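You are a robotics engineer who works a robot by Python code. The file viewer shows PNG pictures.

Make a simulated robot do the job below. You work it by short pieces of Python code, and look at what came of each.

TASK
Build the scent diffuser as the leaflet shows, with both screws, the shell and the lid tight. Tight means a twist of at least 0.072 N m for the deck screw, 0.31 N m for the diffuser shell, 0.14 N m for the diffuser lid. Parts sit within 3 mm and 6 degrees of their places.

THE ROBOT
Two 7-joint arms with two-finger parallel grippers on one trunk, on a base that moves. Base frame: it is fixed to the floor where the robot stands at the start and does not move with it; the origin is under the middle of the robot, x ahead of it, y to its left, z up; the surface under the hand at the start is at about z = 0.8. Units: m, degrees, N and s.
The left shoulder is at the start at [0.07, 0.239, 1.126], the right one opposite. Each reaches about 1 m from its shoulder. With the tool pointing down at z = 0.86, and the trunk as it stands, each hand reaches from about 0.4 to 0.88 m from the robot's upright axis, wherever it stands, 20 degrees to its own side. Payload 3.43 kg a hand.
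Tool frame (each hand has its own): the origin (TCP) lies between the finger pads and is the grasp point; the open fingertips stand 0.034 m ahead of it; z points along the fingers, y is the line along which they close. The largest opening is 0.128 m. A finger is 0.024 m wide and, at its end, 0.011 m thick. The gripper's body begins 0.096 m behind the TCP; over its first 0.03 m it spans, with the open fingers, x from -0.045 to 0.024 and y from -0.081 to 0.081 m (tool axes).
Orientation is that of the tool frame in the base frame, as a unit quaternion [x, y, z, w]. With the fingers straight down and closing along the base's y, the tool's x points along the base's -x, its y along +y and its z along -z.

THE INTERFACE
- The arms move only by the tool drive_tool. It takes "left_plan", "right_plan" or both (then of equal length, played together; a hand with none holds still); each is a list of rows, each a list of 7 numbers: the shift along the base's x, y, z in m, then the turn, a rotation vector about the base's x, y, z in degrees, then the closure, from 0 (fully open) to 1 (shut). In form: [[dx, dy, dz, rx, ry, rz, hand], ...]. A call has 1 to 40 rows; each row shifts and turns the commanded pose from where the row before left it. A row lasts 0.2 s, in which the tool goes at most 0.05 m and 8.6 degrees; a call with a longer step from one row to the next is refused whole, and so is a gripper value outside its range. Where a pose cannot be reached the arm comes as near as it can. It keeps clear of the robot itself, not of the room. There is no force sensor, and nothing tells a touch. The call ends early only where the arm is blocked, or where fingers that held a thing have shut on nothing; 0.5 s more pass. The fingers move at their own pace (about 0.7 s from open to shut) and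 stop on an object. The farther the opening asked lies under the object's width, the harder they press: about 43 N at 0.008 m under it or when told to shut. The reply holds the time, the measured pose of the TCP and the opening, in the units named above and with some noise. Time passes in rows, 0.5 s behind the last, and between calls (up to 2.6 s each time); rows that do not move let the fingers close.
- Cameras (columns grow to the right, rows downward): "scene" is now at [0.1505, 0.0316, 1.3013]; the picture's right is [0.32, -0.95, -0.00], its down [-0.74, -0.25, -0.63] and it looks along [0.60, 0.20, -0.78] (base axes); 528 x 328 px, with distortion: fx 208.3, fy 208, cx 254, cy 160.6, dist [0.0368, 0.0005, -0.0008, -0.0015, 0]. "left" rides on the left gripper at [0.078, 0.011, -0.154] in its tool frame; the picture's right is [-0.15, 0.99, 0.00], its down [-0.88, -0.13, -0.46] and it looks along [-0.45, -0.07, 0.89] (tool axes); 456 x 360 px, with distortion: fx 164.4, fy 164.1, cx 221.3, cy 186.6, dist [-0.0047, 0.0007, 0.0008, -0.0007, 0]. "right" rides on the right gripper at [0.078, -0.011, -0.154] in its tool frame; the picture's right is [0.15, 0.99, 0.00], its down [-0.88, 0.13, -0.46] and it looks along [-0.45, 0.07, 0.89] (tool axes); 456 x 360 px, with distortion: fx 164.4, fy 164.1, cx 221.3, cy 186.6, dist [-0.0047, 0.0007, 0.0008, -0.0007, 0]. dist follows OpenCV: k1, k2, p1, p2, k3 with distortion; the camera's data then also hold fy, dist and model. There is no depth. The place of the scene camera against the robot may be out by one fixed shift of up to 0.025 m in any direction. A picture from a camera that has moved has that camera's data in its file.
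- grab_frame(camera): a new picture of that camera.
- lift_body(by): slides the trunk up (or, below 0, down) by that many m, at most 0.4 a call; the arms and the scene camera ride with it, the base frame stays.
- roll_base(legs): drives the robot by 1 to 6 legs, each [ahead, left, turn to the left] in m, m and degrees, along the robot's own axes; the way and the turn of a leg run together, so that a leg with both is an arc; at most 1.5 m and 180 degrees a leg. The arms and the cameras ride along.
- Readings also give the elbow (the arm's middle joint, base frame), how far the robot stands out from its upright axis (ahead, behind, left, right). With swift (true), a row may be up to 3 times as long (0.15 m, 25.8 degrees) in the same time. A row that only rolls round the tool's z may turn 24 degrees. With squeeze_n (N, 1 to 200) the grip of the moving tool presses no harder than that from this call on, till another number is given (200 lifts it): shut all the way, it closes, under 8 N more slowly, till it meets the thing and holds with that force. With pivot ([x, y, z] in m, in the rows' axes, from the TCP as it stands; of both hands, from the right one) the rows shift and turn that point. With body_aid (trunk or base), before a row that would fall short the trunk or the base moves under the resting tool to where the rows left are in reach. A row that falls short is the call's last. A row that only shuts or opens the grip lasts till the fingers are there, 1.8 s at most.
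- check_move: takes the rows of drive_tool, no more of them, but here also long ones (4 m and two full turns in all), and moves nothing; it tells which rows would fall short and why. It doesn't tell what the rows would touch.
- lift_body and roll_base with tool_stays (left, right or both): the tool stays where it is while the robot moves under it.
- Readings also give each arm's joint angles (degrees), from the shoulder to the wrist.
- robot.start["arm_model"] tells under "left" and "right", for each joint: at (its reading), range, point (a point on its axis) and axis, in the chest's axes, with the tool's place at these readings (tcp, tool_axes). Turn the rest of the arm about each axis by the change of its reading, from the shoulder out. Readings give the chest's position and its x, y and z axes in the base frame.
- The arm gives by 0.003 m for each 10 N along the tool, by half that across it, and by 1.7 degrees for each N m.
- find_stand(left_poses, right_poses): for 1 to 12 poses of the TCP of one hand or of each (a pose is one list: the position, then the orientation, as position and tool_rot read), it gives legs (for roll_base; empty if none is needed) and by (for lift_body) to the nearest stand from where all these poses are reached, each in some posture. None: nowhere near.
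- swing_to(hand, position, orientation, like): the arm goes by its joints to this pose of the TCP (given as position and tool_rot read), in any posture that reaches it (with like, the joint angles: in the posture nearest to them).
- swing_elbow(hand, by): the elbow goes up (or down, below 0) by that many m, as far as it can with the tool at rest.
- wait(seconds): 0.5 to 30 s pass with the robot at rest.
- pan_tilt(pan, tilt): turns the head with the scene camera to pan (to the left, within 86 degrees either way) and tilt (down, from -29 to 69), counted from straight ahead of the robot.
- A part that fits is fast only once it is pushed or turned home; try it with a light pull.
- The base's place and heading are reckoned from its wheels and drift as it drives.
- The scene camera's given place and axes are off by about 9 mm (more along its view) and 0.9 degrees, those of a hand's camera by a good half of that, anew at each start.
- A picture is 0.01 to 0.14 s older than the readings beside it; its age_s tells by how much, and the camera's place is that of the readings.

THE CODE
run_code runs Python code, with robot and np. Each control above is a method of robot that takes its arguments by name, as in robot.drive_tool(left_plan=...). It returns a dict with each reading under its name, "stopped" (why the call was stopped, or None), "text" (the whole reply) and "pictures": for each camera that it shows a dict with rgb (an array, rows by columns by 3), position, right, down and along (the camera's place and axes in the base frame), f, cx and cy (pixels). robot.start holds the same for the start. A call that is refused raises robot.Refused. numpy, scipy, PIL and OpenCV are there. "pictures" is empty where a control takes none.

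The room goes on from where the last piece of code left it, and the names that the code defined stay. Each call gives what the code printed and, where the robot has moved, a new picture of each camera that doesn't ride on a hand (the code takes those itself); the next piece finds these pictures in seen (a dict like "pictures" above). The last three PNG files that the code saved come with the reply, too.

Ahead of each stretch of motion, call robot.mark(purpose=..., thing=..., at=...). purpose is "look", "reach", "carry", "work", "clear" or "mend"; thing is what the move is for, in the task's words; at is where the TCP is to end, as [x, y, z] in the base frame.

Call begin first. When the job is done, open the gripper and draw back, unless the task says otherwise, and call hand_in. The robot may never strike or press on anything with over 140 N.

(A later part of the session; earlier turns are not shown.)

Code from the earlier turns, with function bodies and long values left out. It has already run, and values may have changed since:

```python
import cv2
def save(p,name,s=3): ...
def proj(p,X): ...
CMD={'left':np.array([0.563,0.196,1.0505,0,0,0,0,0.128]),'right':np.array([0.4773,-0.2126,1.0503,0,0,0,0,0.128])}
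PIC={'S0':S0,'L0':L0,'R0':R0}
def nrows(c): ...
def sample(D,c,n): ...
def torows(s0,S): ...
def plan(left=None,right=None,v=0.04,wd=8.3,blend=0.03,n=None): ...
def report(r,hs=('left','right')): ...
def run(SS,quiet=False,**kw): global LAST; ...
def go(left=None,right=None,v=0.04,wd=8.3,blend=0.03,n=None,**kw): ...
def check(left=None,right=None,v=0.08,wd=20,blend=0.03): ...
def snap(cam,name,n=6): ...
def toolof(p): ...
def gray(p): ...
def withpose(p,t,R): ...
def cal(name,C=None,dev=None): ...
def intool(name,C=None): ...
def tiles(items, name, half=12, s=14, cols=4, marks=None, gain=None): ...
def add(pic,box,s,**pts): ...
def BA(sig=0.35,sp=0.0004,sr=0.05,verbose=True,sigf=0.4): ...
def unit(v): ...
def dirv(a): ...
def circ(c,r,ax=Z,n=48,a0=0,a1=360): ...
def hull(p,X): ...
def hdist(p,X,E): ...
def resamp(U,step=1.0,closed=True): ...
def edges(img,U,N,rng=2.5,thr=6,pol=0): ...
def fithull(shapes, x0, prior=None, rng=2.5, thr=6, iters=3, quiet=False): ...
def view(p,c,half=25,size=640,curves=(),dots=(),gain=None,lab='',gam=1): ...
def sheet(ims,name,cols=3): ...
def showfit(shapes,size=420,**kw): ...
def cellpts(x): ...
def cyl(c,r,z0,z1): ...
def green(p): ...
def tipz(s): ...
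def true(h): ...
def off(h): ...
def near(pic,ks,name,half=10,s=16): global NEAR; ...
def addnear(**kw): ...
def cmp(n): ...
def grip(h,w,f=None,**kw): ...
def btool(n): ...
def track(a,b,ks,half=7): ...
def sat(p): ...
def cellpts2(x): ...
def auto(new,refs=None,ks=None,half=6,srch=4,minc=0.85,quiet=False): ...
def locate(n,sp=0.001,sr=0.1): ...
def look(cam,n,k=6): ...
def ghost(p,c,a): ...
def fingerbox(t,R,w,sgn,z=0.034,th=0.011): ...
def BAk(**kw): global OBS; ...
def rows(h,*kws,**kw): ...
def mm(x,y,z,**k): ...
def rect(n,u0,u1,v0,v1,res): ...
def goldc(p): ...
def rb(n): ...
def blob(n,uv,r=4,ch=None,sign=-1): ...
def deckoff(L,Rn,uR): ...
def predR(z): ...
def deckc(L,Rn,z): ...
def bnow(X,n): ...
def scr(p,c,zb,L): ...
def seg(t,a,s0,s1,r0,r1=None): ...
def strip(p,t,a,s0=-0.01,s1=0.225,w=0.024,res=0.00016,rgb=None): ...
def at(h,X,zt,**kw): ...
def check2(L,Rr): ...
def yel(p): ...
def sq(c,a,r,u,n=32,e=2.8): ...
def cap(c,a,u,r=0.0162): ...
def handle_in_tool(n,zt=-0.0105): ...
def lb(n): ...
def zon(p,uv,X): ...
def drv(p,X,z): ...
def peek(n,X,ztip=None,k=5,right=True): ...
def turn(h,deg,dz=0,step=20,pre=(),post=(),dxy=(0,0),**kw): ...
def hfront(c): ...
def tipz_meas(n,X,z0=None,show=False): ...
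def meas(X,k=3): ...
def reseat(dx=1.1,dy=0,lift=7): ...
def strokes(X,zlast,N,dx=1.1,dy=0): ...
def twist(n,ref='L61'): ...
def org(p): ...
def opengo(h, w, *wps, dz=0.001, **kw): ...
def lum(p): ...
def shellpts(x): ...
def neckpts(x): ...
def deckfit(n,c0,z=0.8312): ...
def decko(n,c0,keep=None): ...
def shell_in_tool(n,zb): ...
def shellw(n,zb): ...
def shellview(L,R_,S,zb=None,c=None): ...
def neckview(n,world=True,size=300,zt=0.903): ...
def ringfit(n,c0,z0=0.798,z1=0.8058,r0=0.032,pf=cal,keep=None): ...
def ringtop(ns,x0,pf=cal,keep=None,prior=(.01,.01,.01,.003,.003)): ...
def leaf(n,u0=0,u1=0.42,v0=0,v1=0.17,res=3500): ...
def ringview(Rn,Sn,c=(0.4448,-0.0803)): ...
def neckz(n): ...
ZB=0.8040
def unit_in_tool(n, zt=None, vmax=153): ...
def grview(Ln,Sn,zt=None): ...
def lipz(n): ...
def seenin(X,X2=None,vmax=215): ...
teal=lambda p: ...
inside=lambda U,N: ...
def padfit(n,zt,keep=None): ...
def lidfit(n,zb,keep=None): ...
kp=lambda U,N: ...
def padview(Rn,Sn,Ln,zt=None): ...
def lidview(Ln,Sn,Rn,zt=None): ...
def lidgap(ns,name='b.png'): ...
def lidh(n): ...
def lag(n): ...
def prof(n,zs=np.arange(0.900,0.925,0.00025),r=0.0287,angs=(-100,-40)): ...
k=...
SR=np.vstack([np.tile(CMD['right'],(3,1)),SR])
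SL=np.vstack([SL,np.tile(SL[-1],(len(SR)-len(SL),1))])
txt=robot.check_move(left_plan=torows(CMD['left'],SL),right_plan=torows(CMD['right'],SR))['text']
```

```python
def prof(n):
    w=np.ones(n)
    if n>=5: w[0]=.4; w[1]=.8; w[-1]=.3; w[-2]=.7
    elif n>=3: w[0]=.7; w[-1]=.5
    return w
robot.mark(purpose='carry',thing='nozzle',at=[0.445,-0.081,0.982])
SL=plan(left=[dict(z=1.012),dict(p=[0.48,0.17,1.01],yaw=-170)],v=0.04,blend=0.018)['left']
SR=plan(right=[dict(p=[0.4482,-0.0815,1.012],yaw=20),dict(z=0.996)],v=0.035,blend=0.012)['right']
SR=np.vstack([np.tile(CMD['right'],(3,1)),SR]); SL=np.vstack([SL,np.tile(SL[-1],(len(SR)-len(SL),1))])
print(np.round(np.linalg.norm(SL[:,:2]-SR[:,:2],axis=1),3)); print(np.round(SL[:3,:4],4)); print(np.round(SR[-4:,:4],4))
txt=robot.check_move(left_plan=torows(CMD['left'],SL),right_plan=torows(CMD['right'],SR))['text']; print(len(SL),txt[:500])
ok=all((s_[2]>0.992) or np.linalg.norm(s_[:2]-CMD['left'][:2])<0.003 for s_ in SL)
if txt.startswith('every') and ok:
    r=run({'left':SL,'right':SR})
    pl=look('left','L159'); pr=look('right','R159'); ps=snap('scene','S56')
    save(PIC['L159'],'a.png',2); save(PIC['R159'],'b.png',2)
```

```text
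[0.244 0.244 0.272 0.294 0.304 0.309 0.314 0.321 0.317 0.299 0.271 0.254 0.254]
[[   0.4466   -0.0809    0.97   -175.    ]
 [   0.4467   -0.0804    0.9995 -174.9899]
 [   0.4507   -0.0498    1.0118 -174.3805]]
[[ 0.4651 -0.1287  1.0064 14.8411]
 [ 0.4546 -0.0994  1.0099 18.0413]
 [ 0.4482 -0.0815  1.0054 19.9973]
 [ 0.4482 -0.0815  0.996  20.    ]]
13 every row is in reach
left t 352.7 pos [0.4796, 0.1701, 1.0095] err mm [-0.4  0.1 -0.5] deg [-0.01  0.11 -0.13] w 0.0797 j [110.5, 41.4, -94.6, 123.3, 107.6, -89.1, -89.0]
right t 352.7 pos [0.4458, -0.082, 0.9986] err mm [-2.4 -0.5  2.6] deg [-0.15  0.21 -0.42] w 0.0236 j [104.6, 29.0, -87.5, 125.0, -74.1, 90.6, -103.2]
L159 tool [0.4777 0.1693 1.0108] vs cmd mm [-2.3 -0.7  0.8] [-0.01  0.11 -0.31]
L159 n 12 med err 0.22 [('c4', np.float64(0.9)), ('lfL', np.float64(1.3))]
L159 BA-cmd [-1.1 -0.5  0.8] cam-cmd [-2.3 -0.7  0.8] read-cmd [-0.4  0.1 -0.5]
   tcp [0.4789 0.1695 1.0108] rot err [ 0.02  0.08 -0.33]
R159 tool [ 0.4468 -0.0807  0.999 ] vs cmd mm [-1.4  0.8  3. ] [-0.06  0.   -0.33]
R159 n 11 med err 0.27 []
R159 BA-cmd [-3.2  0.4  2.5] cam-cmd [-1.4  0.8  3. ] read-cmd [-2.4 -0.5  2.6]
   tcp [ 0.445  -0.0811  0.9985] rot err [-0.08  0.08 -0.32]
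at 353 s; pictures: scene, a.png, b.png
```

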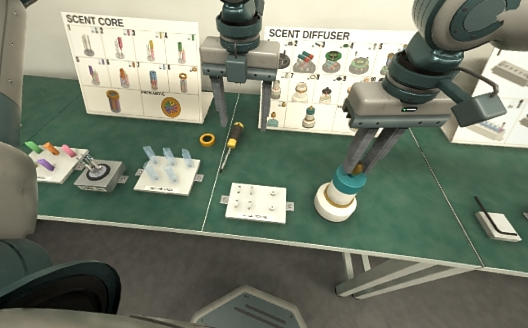

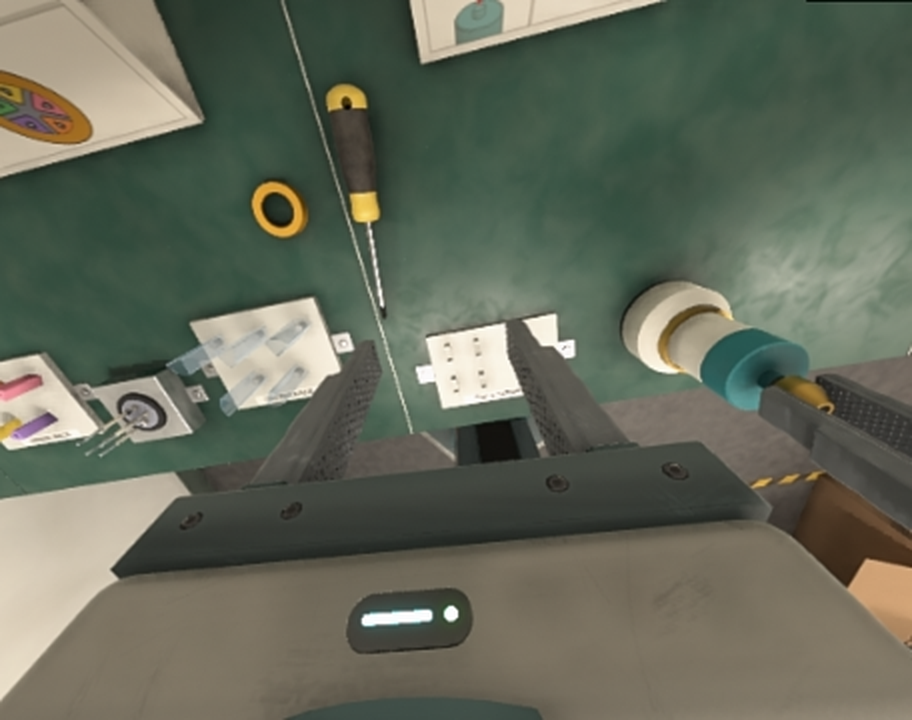

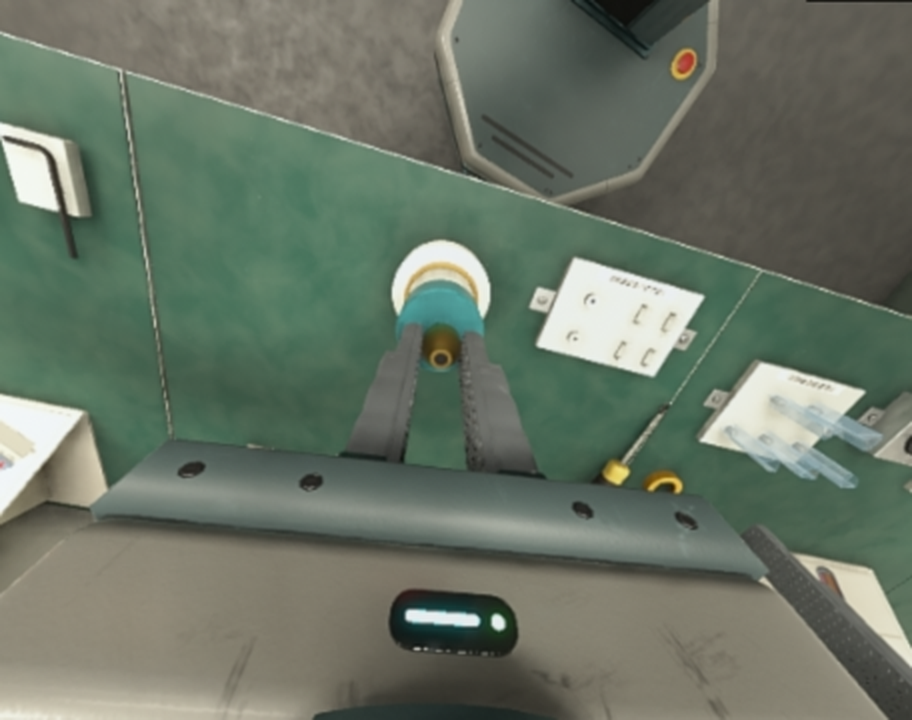

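```python
ZNB=0.0405; HN=0.0266
def nozpts(c,zb): return np.vstack([cyl(c,0.012,zb,zb+0.012),circ([*c[:2],zb+HN],0.0066)])
def nozview(Rn,Sn,Ln,zt=None):
    t,R=btool(Rn); zt=zt or t[2]; R=toolof(PIC[Rn])[1]
    x,s,T,p=unit_in_tool(Rn,zt,vmax=153)
    red=p['rgb'][...,0].astype(np.float32)
    s2=[dict(p=p,f=lambda x:T(cyl(x,0.0294,0.9097,0.940)),img=red,pol=1,thr=25,rng=3,keep=lambda U,N:N[:,1]<-0.6)]
    x2=fithull(s2,x,[.01]*2)
    s3=[dict(p=p,f=lambda x:circ([*x,ZNB-HN],0.0066),img=red,pol=-1,thr=6,rng=2),dict(p=p,f=lambda x:circ([*x,ZNB-HN],0.004),img=red,pol=1,thr=6,rng=2)]
    x3=fithull(s3,[0,0],[.01]*2)
    s4=[dict(p=p,f=lambda x:cyl(x,0.012,ZNB,ZNB-0.012),img=p['rgb'][...,2].astype(np.float32),pol=1,thr=8,rng=2,keep=lambda U,N:N[:,1]<-0.6)]
    x4=fithull(s4,[0,0],[.01]*2)
    pr=R@np.array([*(x3+x4)/2,ZNB]); print('shell rel',np.round(x*1e3,1),'lid rel',np.round(x2*1e3,1),'noz rel',np.round(pr*1e3,1))
    c=t[:2]+x2; pc=np.r_[t[:2],zt]+pr; print('unit',c)
    ims=[view(p,(221,160),34,540,gam=0.8)]; im2=[view(p,(221,160),34,540,curves=[s2[0]['H'],s3[0]['H'],s4[0]['H']],gam=0.8)]
    for n,h in ((Sn,22),(Ln,30)):
        q=cal(n); u=proj(q,np.array([[*c,0.95]]))[0]; ims.append(view(q,u,h,540,gam=0.7))
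        im2.append(view(q,u,h,540,curves=[proj(q,circ([*c,0.940],0.0294)),hull(q,nozpts(pc,pc[2]))[0],hull(q,cyl(c,0.0075,0.940,0.949))[0]],gam=0.7))
    sheet(ims+im2,'a.png',3); return x2-pr[:2]
d=nozview('R159','S56','L159'); print(d)
```

```text
fit [ 0.0013 -0.0009] mad px [0.11] [94]
fit [ 0.0016 -0.0007] mad px [0.09] [36]
fit [-0.001  0.   ] mad px [0.3, 0.3] [36, 22]
fit [-0.0005 -0.0002] mad px [0.09] [18]
shell rel [ 1.3 -0.9] lid rel [ 1.6 -0.7] noz rel [  0.7   0.1 -40.5]
unit [ 0.4466 -0.0818]
[ 0.0009 -0.0009]
at 353 s; pictures: a.png
```

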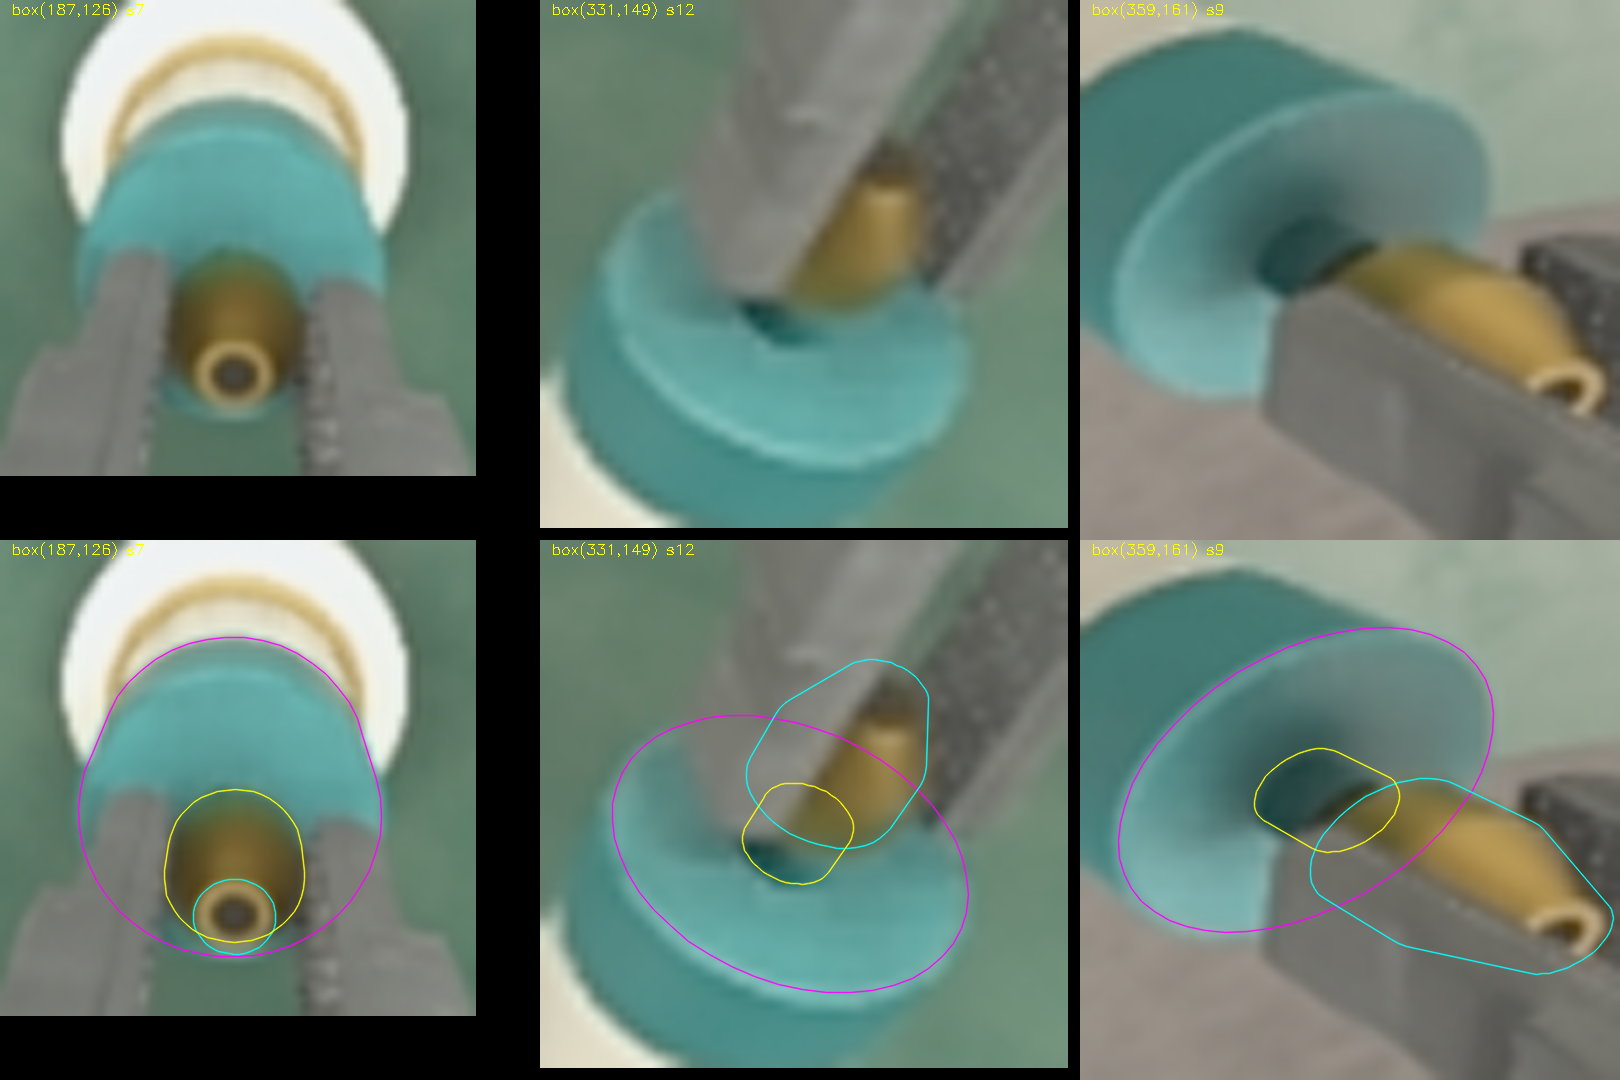

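```python
rows('right',mm(0.4,-0.8,-3.5),mm(0,0,-3))
pl=look('left','L160'); pr=look('right','R160'); ps=snap('scene','S57')
d=nozview('R160','S57','L160'); print(d)
if np.linalg.norm(d)<0.0008:
    rows('right',mm(d[0]*700,d[1]*700,-2),mm(0,0,-3),mm(0,0,-3))
    pl=look('left','L161'); pr=look('right','R161'); ps=snap('scene','S58')
    d=nozview('R161','S58','L161'); print(d)
```

```text
right t 353.5 pos [0.4454, -0.0821, 0.9918] err mm [-3.2  0.2  2.3] deg [-0.15  0.21 -0.42] w 0.0236 j [103.9, 29.1, -87.9, 125.4, -75.1, 90.3, -103.1]
L160 tool [0.4778 0.1692 1.0109] vs cmd mm [-2.2 -0.8  0.9] [-0.02  0.11 -0.3 ]
L160 n 12 med err 0.21 [('c4', np.float64(0.9)), ('lfL', np.float64(1.3))]
L160 BA-cmd [-1.1 -0.7  0.8] cam-cmd [-2.2 -0.8  0.9] read-cmd [-0.4 -0.1 -0.5]
   tcp [0.4789 0.1693 1.0108] rot err [ 0.    0.09 -0.32]
R160 tool [ 0.4468 -0.0824  0.9923] vs cmd mm [-1.8 -0.1  2.8] [-0.04  0.04 -0.36]
R160 n 11 med err 0.20 []
R160 BA-cmd [-3.3 -0.1  1.9] cam-cmd [-1.8 -0.1  2.8] read-cmd [-3.2  0.2  2.3]
   tcp [ 0.4453 -0.0824  0.9914] rot err [-0.08  0.11 -0.34]
fit [0.001  0.0004] mad px [0.1] [94]
fit [0.0012 0.0005] mad px [0.09] [37]
fit [-0.0007  0.    ] mad px [0.29, 0.4] [36, 22]
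fit [-0.0006 -0.    ] mad px [0.07] [18]
shell rel [1.  0.4] lid rel [1.2 0.5] noz rel [  0.6   0.2 -40.5]
unit [ 0.4465 -0.0818]
[0.0006 0.0003]
right t 354.8 pos [0.4459, -0.0807, 0.9829] err mm [-3.1  1.4  1.4] deg [-0.13  0.09  0.04] w 0.0236 j [103.0, 29.2, -88.3, 125.8, -76.3, 89.9, -103.2]
L161 tool [0.4776 0.1693 1.0108] vs cmd mm [-2.4 -0.7  0.8] [-0.03  0.1  -0.3 ]
L161 n 12 med err 0.22 [('c4', np.float64(0.9)), ('lfL', np.float64(1.4))]
L161 BA-cmd [-1.2 -0.5  0.9] cam-cmd [-2.4 -0.7  0.8] read-cmd [-0.5  0.1 -0.4]
   tcp [0.4788 0.1695 1.0109] rot err [ 0.    0.08 -0.31]
R161 tool [ 0.4469 -0.081   0.9833] vs cmd mm [-2.1  1.   1.8] [-0.11 -0.02  0.02]
R161 n 11 med err 0.22 []
R161 BA-cmd [-3.6  0.3  1.7] cam-cmd [-2.1  1.   1.8] read-cmd [-3.1  1.4  1.4]
   tcp [ 0.4455 -0.0818  0.9832] rot err [-0.11  0.04  0.06]
fit [ 0.0009 -0.    ] mad px [0.1] [93]
fit [0.0012 0.0004] mad px [0.1] [38]
fit [-0.0007  0.    ] mad px [0.29, 0.41] [36, 22]
fit [-0.0006 -0.0001] mad px [0.09] [18]
shell rel [ 0.9 -0. ] lid rel [1.2 0.4] noz rel [  0.6   0.1 -40.5]
unit [ 0.4467 -0.0814]
[0.0006 0.0003]
at 355 s; pictures: scene, a.png
```

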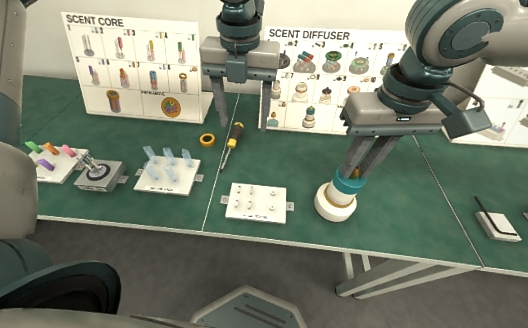

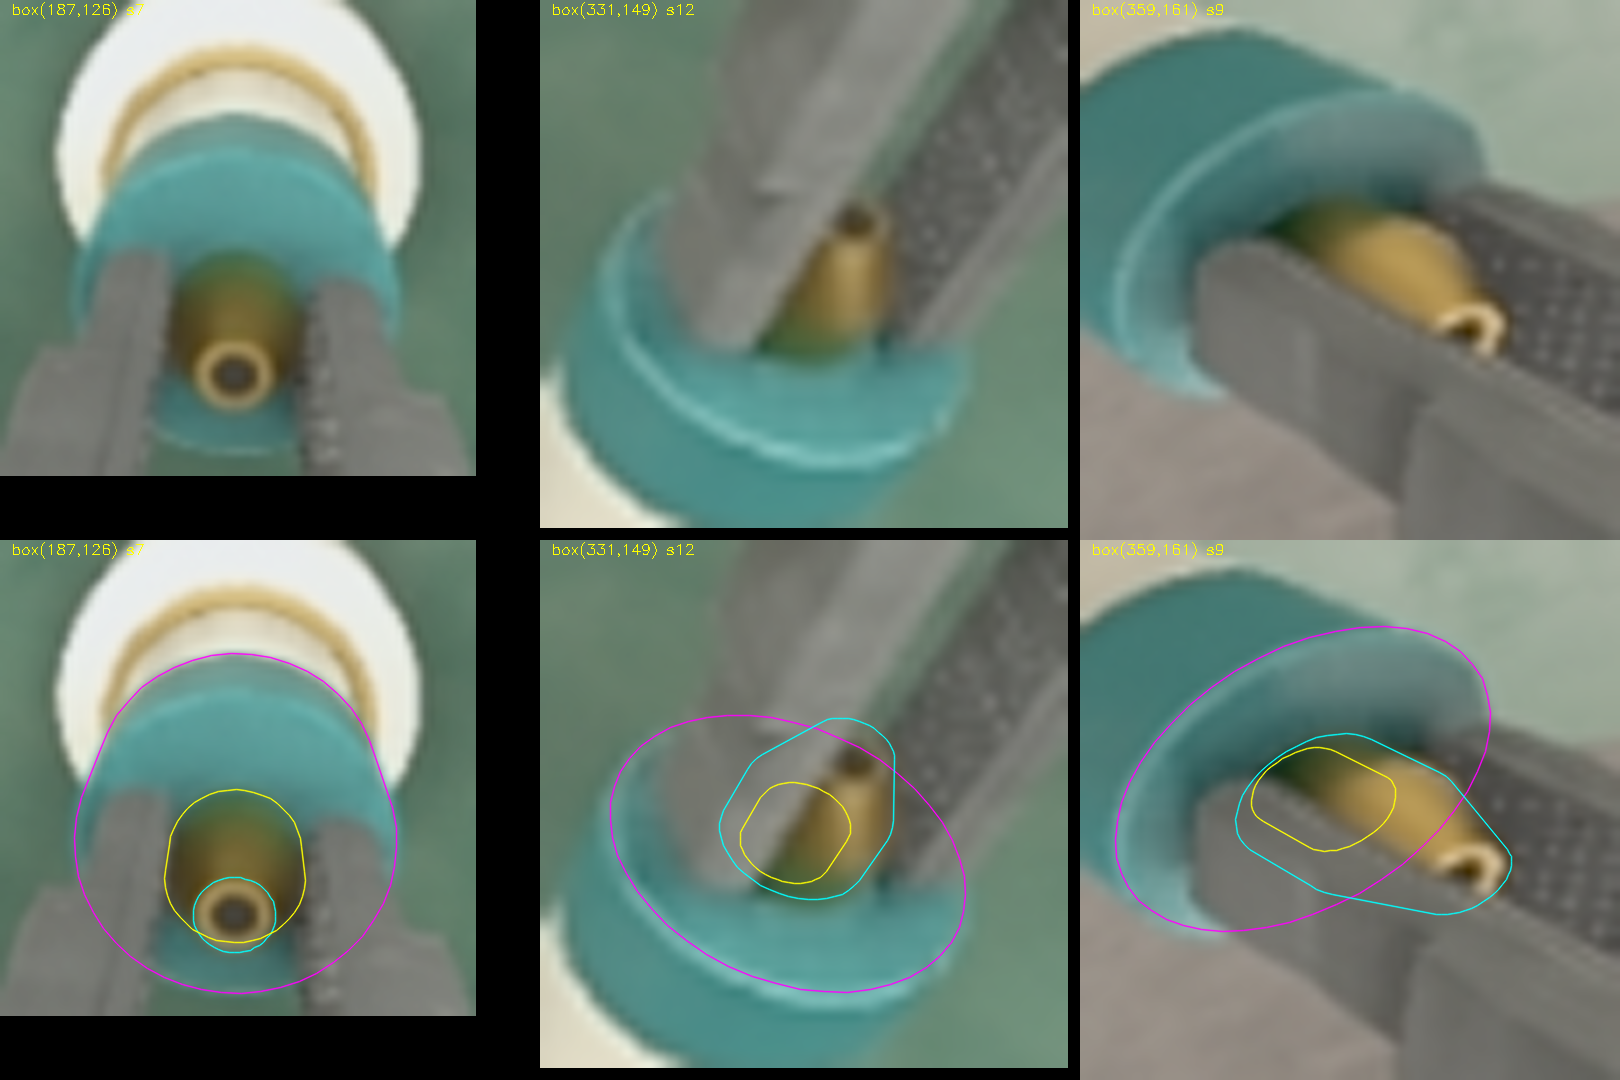

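```python
robot.mark(purpose='work',thing='nozzle',at=[0.446,-0.0817,0.9805])
def lidz(n):
    p=intool(n); s2=[dict(p=p,f=lambda x:circ([x[0],x[1],x[2]+0.0303],0.0294),img=p['rgb'][...,0].astype(np.float32),pol=1,thr=25,rng=3,keep=lambda U,N:N[:,1]<-0.6),
      dict(p=p,f=lambda x:circ(x,0.0294),img=teal(p),pol=-1,thr=2,rng=3,keep=lambda U,N:N[:,1]>0.93)]
    return np.round(fithull(s2,[-0.001,0,0.042],[.00001,.01,.01],quiet=True)*1000,2)
print(lidz('R160'),lidz('R161'))
rows('right',mm(0.2,0,-2.5),mm(0,0,-2.5))
pr=look('right','R162'); print(lidz('R162'))
rows('right',mm(0,0,-3),mm(0,0,-3))
pl=look('left','L163'); pr=look('right','R163'); ps=snap('scene','S59'); print(lidz('R163'))
d=nozview('R163','S59','L163'); print(d)
```

```text
[-1.    0.1  49.73] [-1.    0.1  42.25]
right t 355.5 pos [0.4466, -0.0805, 0.9821] err mm [-2.6  1.6  5.6] deg [-0.11 -0.02  0.04] w 0.0236 j [102.8, 29.1, -88.4, 125.8, -76.5, 89.9, -103.3]
R162 tool [ 0.4482 -0.0816  0.9825] vs cmd mm [-1.   0.5  6. ] [-0.04 -0.13  0.1 ]
R162 n 11 med err 0.21 []
R162 BA-cmd [-3.8  0.1  5.6] cam-cmd [-1.   0.5  6. ] read-cmd [-2.6  1.6  5.6]
   tcp [ 0.4455 -0.0819  0.9821] rot err [-0.07 -0.06  0.15]
[-1.   0.1 42.8]
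right t 356.2 pos [0.4467, -0.0803, 0.9818] err mm [-2.5  1.8 11.3] deg [-0.09 -0.13  0.04] w 0.0236 j [102.6, 29.1, -88.4, 125.7, -76.8, 89.9, -103.3]
L163 tool [0.4773 0.1701 1.012 ] vs cmd mm [-2.7  0.1  2. ] [-0.08  0.04 -0.21]
L163 n 12 med err 0.17 [('lfL', np.float64(1.5))]
L163 BA-cmd [-1.9 -0.3  1.4] cam-cmd [-2.7  0.1  2. ] read-cmd [-1.2  1.4  0.4]
   tcp [0.4781 0.1697 1.0114] rot err [-0.09  0.01 -0.25]
R163 tool [ 0.4476 -0.0807  0.9815] vs cmd mm [-1.6  1.3 11. ] [ 0.   -0.29 -0.03]
R163 n 11 med err 0.25 []
R163 BA-cmd [-3.9  0.4 10.7] cam-cmd [-1.6  1.3 11. ] read-cmd [-2.5  1.8 11.3]
   tcp [ 0.4453 -0.0817  0.9812] rot err [-0.02 -0.22  0.04]
[-1.    0.18 42.51]
fit [ 0.0008 -0.0001] mad px [0.19] [95]
fit [0.0009 0.0003] mad px [0.1] [39]
fit [-0.0008  0.    ] mad px [0.29, 0.39] [36, 22]
fit [-0.0006 -0.    ] mad px [0.1] [18]
shell rel [ 0.8 -0.1] lid rel [0.9 0.3] noz rel [  0.9   0.2 -40.5]
unit [ 0.4462 -0.0814]
[0.0001 0.0001]
at 356 s; pictures: scene, a.png
```

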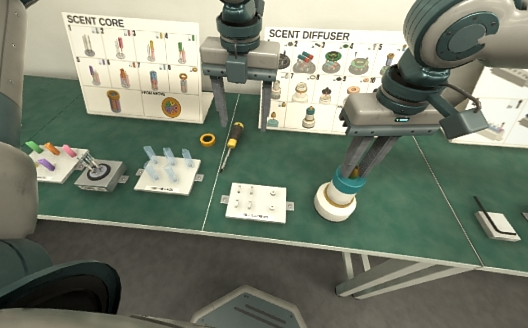

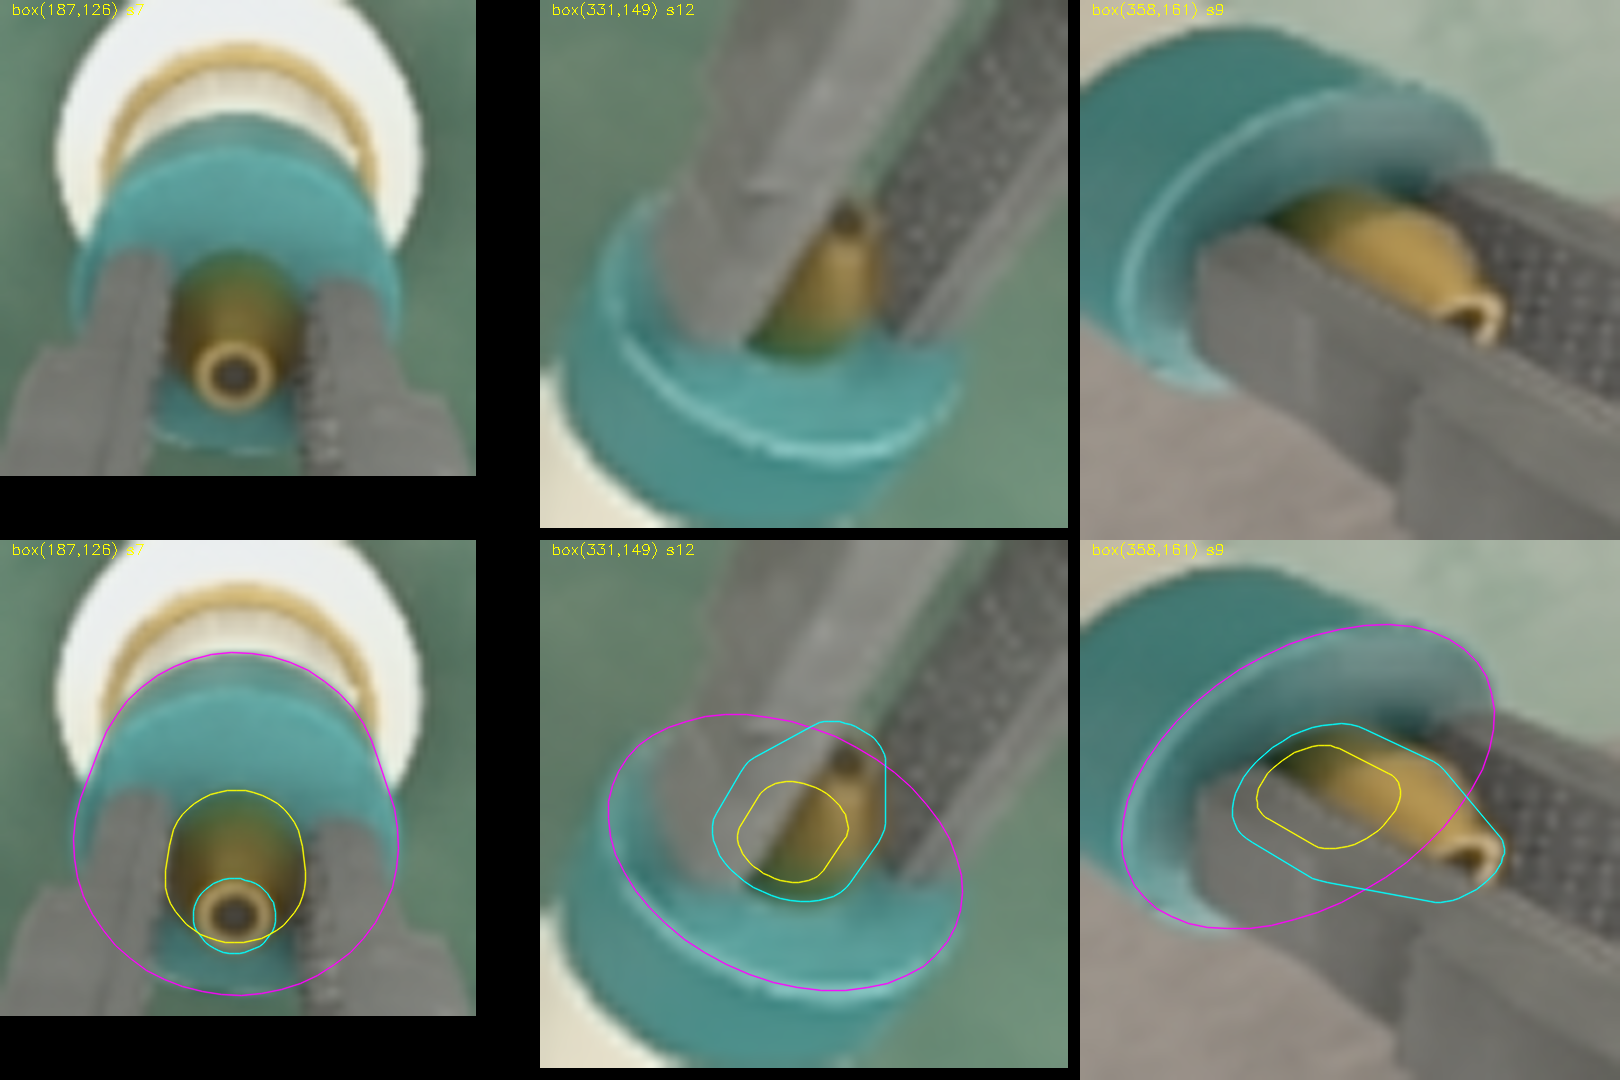

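```python
rows('right',mm(0,0,5),mm(0,0,3.5),mm(0,0,1.2),mm(0,0,1.2),mm(0,0,1.2),mm(0,0,1.0))
pl=look('left','L164'); pr=look('right','R164'); ps=snap('scene','S60'); print(lidz('R164'))
def shift(a,b,box):
    u0,v0,u1,v1=box; A=gray(PIC[a])[v0:v1,u0:u1].astype(np.float32); B=gray(PIC[b]).astype(np.float32)
    M=np.array([[1,0,u0],[0,1,v0]],np.float32); cc,M=cv2.findTransformECC(A,B,M,cv2.MOTION_TRANSLATION,(3,100,1e-5),None,3); return np.round(M[:,2]-[u0,v0],2)
def rel(a,b):
    print(a,b,'rack',shift(a,b,(268,150,295,185)),'base',shift(a,b,(308,138,345,185)),'lid',shift(a,b,(346,160,372,195)),'nozzle',shift(a,b,(398,186,422,212)))
rel('L161','L163'); rel('L163','L164')
sheet([view(PIC[n],(365,175),58,700,lab=n,gam=0.7) for n in ('L163','L164')]+[view(PIC[n],(221,160),34,700,lab=n) for n in ('R163','R164')],'a.png',2)
```

```text
right t 357.6 pos [0.4463, -0.0808, 0.9832] err mm [-2.9  1.3 -0.4] deg [-0.25  0.07  0.04] w 0.0236 j [102.8, 29.1, -88.1, 125.6, -76.2, 90.2, -103.4]
L164 tool [0.4788 0.1699 1.0122] vs cmd mm [-1.2 -0.1  2.2] [-0.09  0.16 -0.17]
L164 n 12 med err 0.18 [('lfL', np.float64(1.6))]
L164 BA-cmd [-0.4 -0.2  1.5] cam-cmd [-1.2 -0.1  2.2] read-cmd [-1.7  0.4  0. ]
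   tcp [0.4796 0.1698 1.0115] rot err [-0.1   0.14 -0.24]
R164 tool [ 0.4495 -0.0814  0.9834] vs cmd mm [ 0.2  0.7 -0.2] [-0.11 -0.07  0.09]
R164 n 11 med err 0.27 []
R164 BA-cmd [-3.3  0.2 -0.2] cam-cmd [ 0.2  0.7 -0.2] read-cmd [-2.9  1.3 -0.4]
   tcp [ 0.4459 -0.0819  0.9834] rot err [-0.11 -0.01  0.15]
[-1.    0.   41.86]
L161 L163 rack [-0.09 -0.25] base [-0.08 -0.57] lid [-0.24 -0.54] nozzle [-0.96 -1.44]
L163 L164 rack [0.09 0.27] base [0.66 0.66] lid [1.05 0.89] nozzle [1.64 1.57]
at 358 s; pictures: scene, a.png
```

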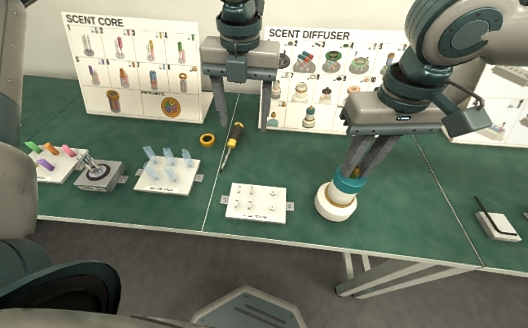

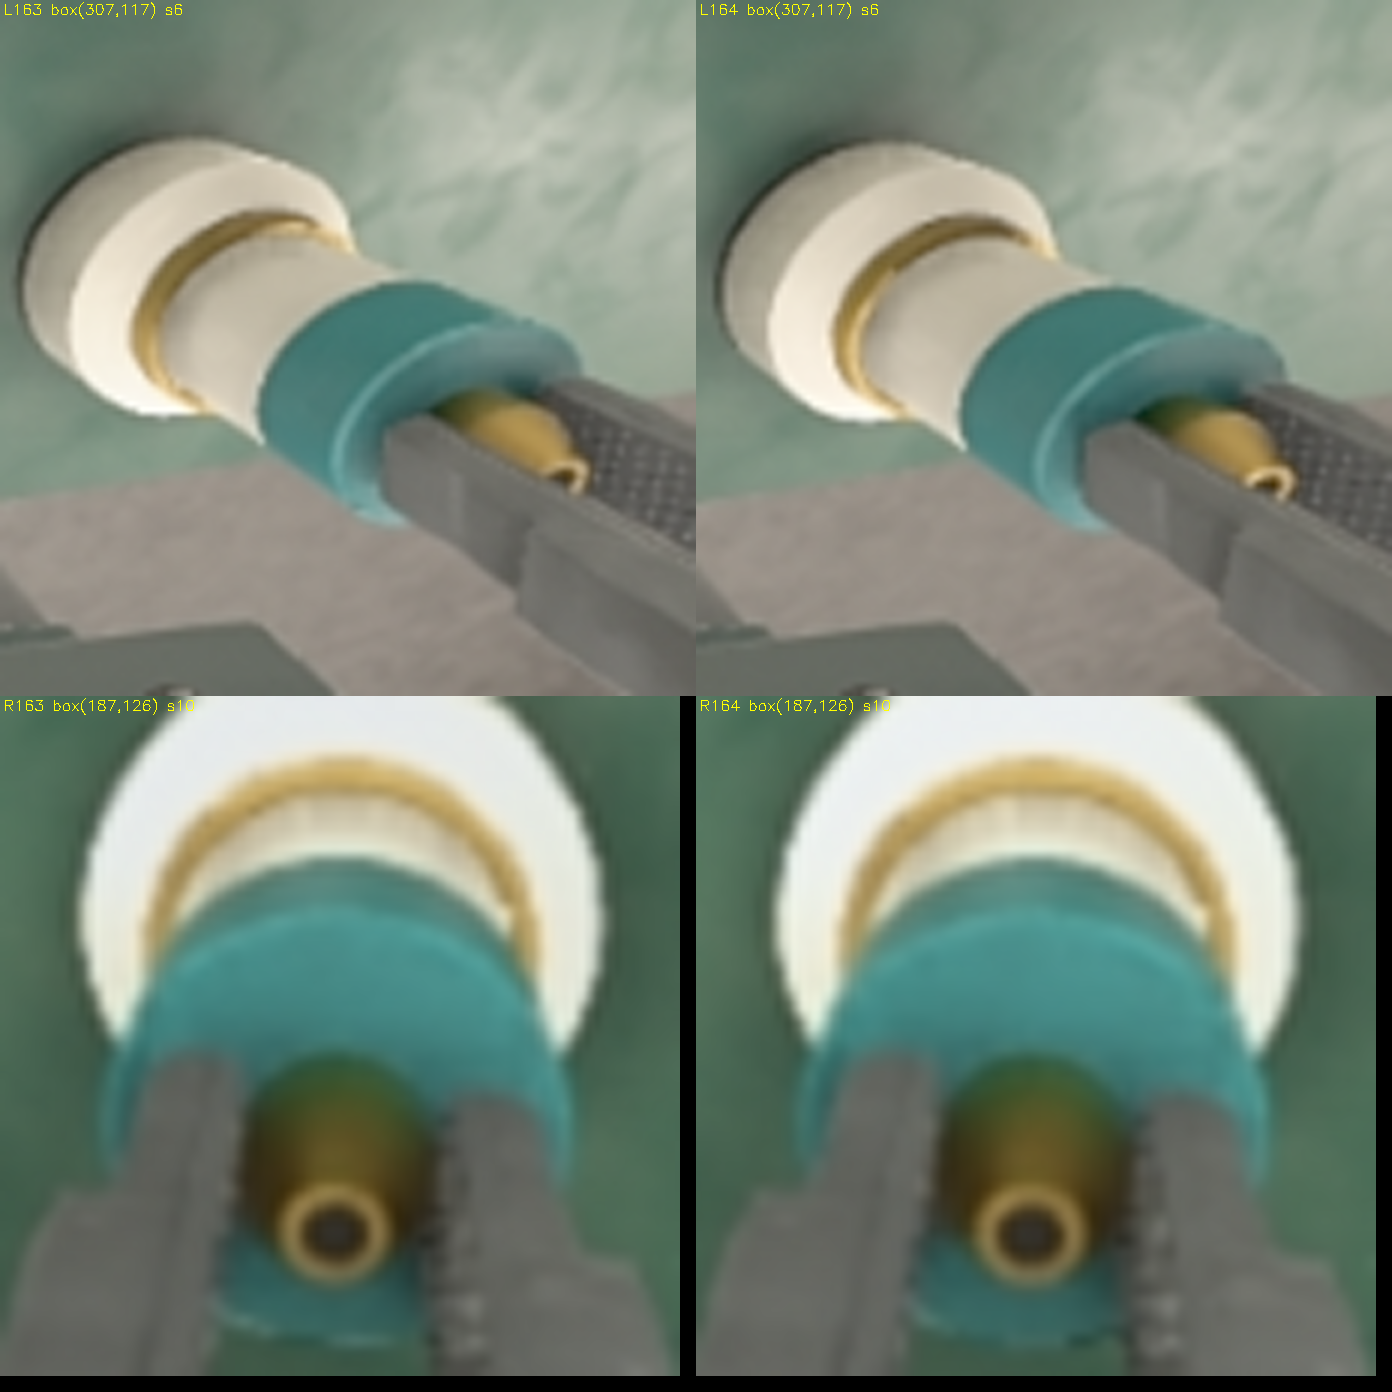

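```python
rows('right',mm(0,0,-2.5),mm(0,0,-2.5),mm(0,0,-1.5))
robot.mark(purpose='clear',thing='nozzle',at=[0.50,-0.27,1.03])
rows('right',dict(w=0.055))
go(right=[dict(z=1.03),dict(p=[0.50,-0.27,1.03],yaw=5,w=0.08)],v=0.035,blend=0.015)
pl=look('left','L165'); pr=look('right','R165'); ps=snap('scene','S61')
save(PIC['S61'],'a.png',2); save(PIC['S1'],'b.png',2)
ims=[];im2=[]
for n,h in (('L165',62),('R165',80),('S61',38)):
    p=cal(n); u=unit(np.diff(proj(p,np.array([[0.4462,-0.0815,0.90],[0.4462,-0.0815,0.85]])),axis=0)[0])
    s=[dict(p=p,f=lambda x:cyl(x,0.0464,ZB,ZB+0.033),img=lum(p),pol=-1,thr=20,rng=4,keep=lambda U,N:N@u>-0.2)]
    c=fithull(s,[0.4462,-0.0815],[.01]*2); cen=proj(p,np.array([[*c,0.885]]))[0]
    ims.append(view(p,cen,h,640,gam=0.8,lab=n)); im2.append(view(p,cen,h,640,gam=0.8,curves=[hull(p,cyl(c,0.0334,0.853,0.863))[0],hull(p,cyl(c,0.0294,0.9097,0.940))[0],hull(p,nozpts(c,0.940))[0]]))
sheet(ims+im2,'c.png',3)
```

```text
right t 358.5 pos [0.4452, -0.0818, 0.981] err mm [-4.   0.3  3.9] deg [-0.11 -0.02  0.04] w 0.0236 j [102.5, 29.1, -88.2, 125.8, -76.6, 90.1, -103.3]
right t 359.3 pos [0.4462, -0.0822, 0.9783] err mm [-3.  -0.1  1.2] deg [-0.25  0.07  0.04] w 0.0548 j [102.3, 29.1, -88.3, 125.9, -76.9, 90.0, -103.2]
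right t 362.3 pos [0.4976, -0.2692, 1.0332] err mm [-2.4  0.8  3.2] deg [-0.01  0.23  0.04] w 0.0787 j [106.9, 53.3, -87.4, 119.6, -73.1, 98.9, -117.2]
L165 tool [0.4781 0.1692 1.0115] vs cmd mm [-1.9 -0.8  1.5] [-0.08  0.15 -0.2 ]
L165 n 12 med err 0.16 [('c4', np.float64(0.8)), ('lfL', np.float64(1.5))]
L165 BA-cmd [-0.7 -0.8  1. ] cam-cmd [-1.9 -0.8  1.5] read-cmd [0.3 0.8 0.1]
   tcp [0.4793 0.1692 1.011 ] rot err [-0.07  0.11 -0.27]
R165 tool [ 0.499  -0.2696  1.0326] vs cmd mm [-1.   0.4  2.6] [0.01 0.1  0.05]
R165 n 8 med err 0.56 [('tL1', np.float64(1.2)), ('lfR', np.float64(1.3))]
R165 BA-cmd [-2.1  0.1  3.6] cam-cmd [-1.   0.4  2.6] read-cmd [-2.4  0.8  3.2]
   tcp [ 0.4979 -0.2699  1.0336] rot err [-0.02  0.1   0.14]
fit [ 0.445  -0.0837] mad px [0.1] [91]
fit [ 0.4464 -0.0827] mad px [0.2] [89]
fit [ 0.446 -0.082] mad px [0.1] [74]
at 362 s; pictures: scene, a.png, b.png, c.png
```

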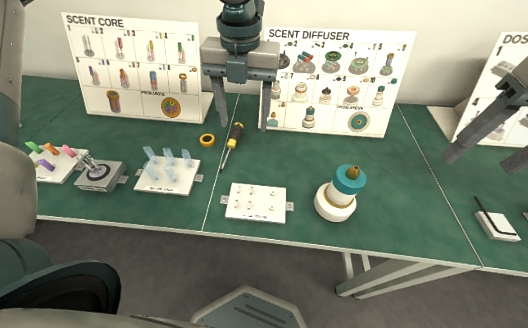

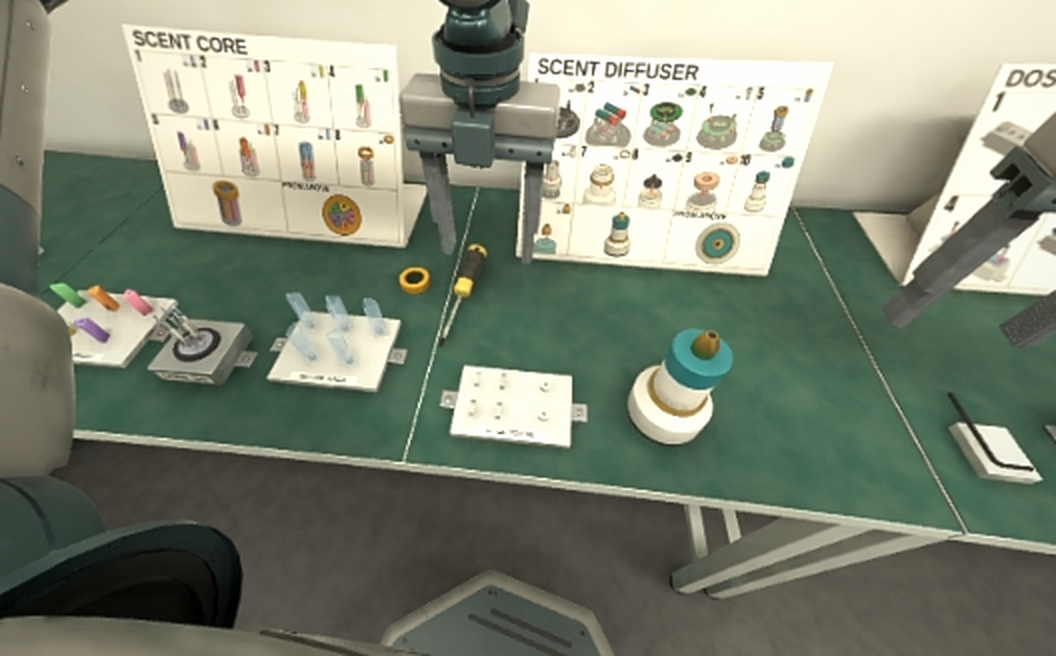

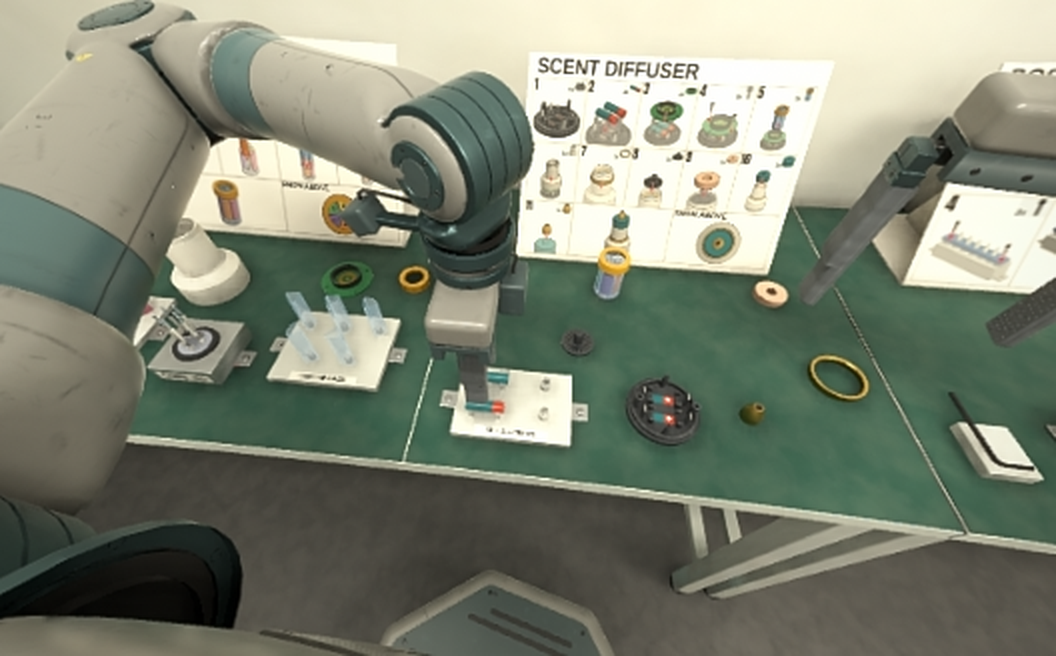

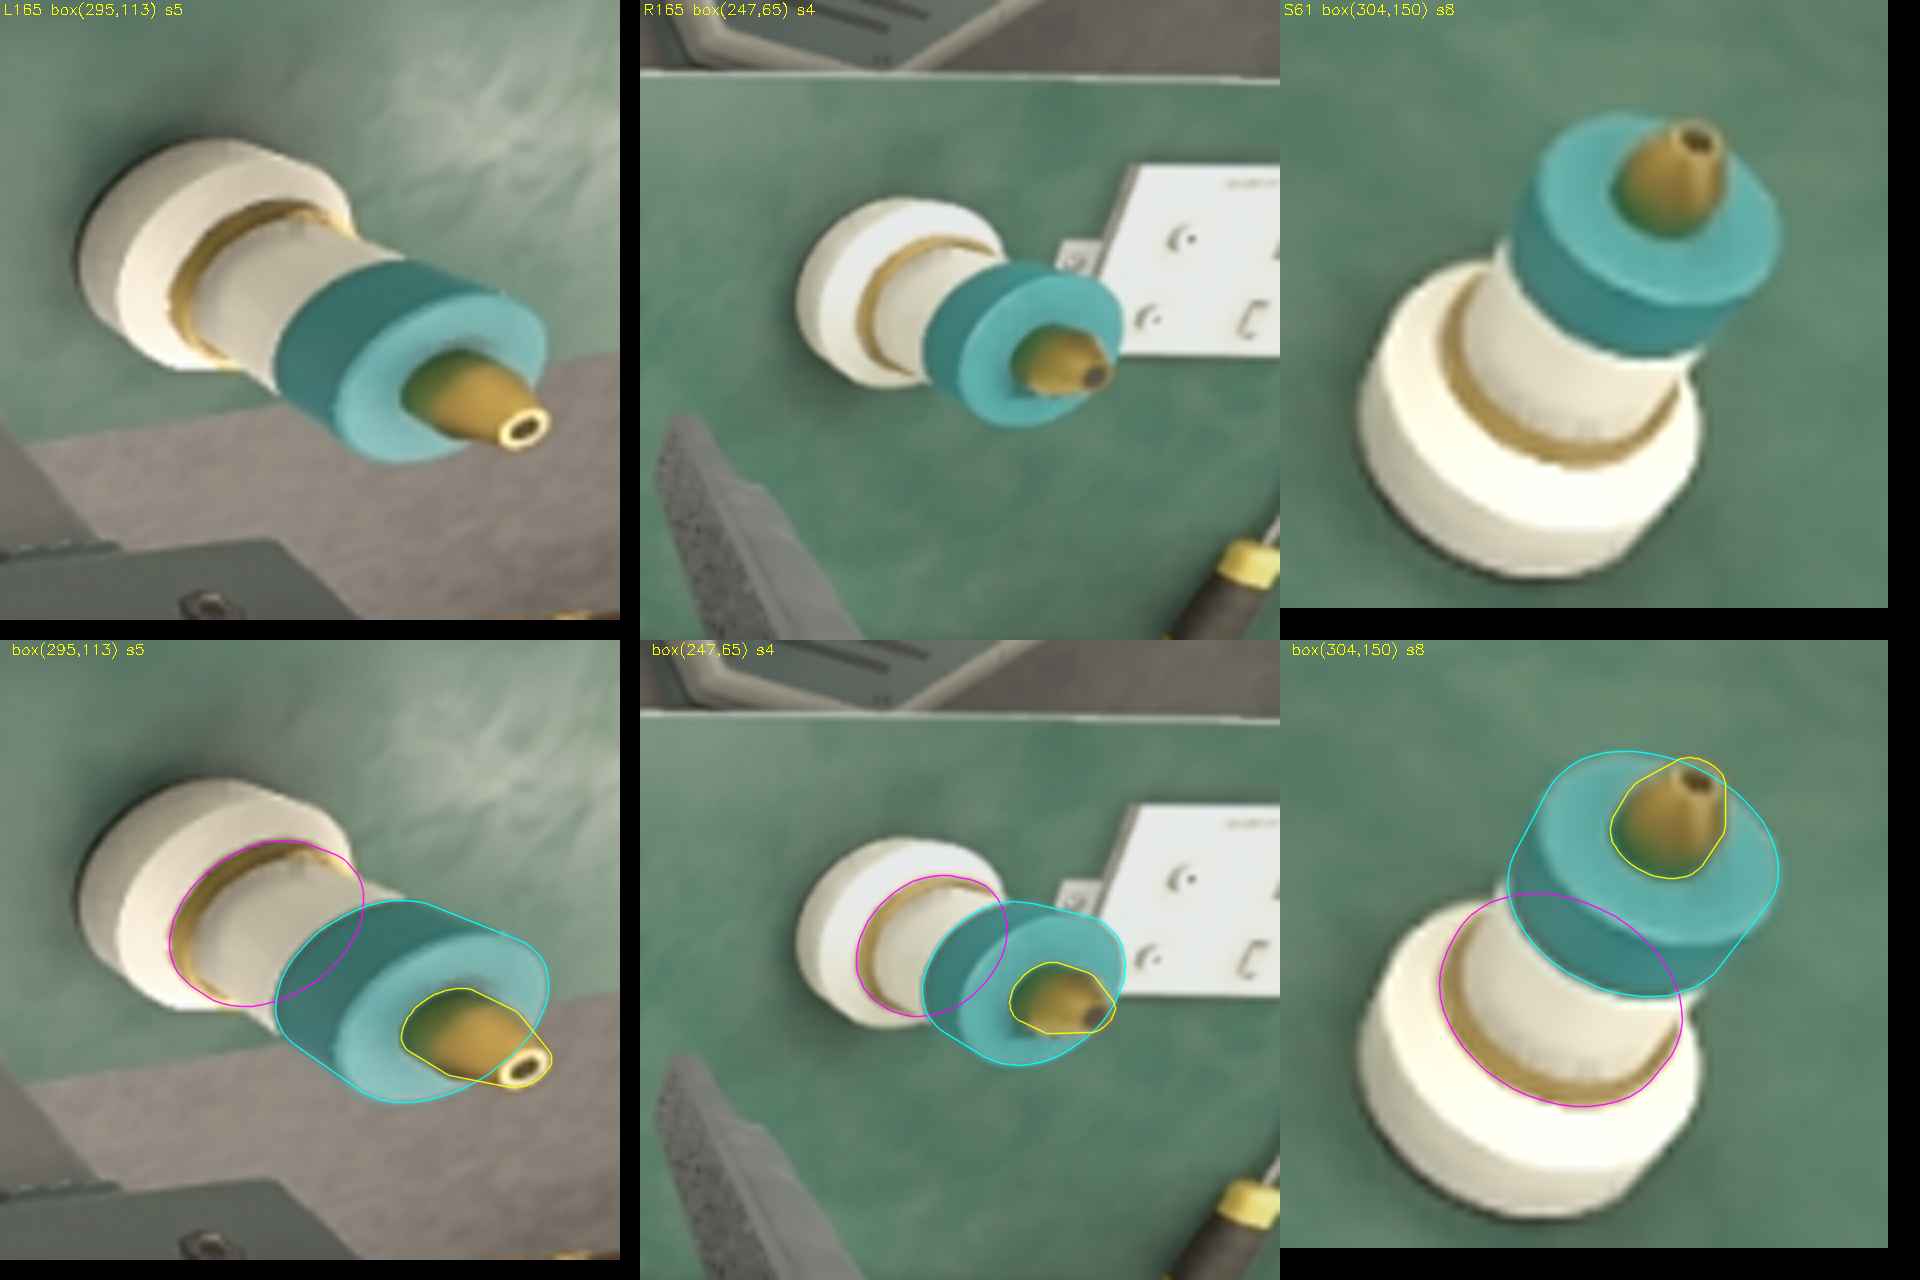

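Request:
hand_in()

```text
Handed in.
```

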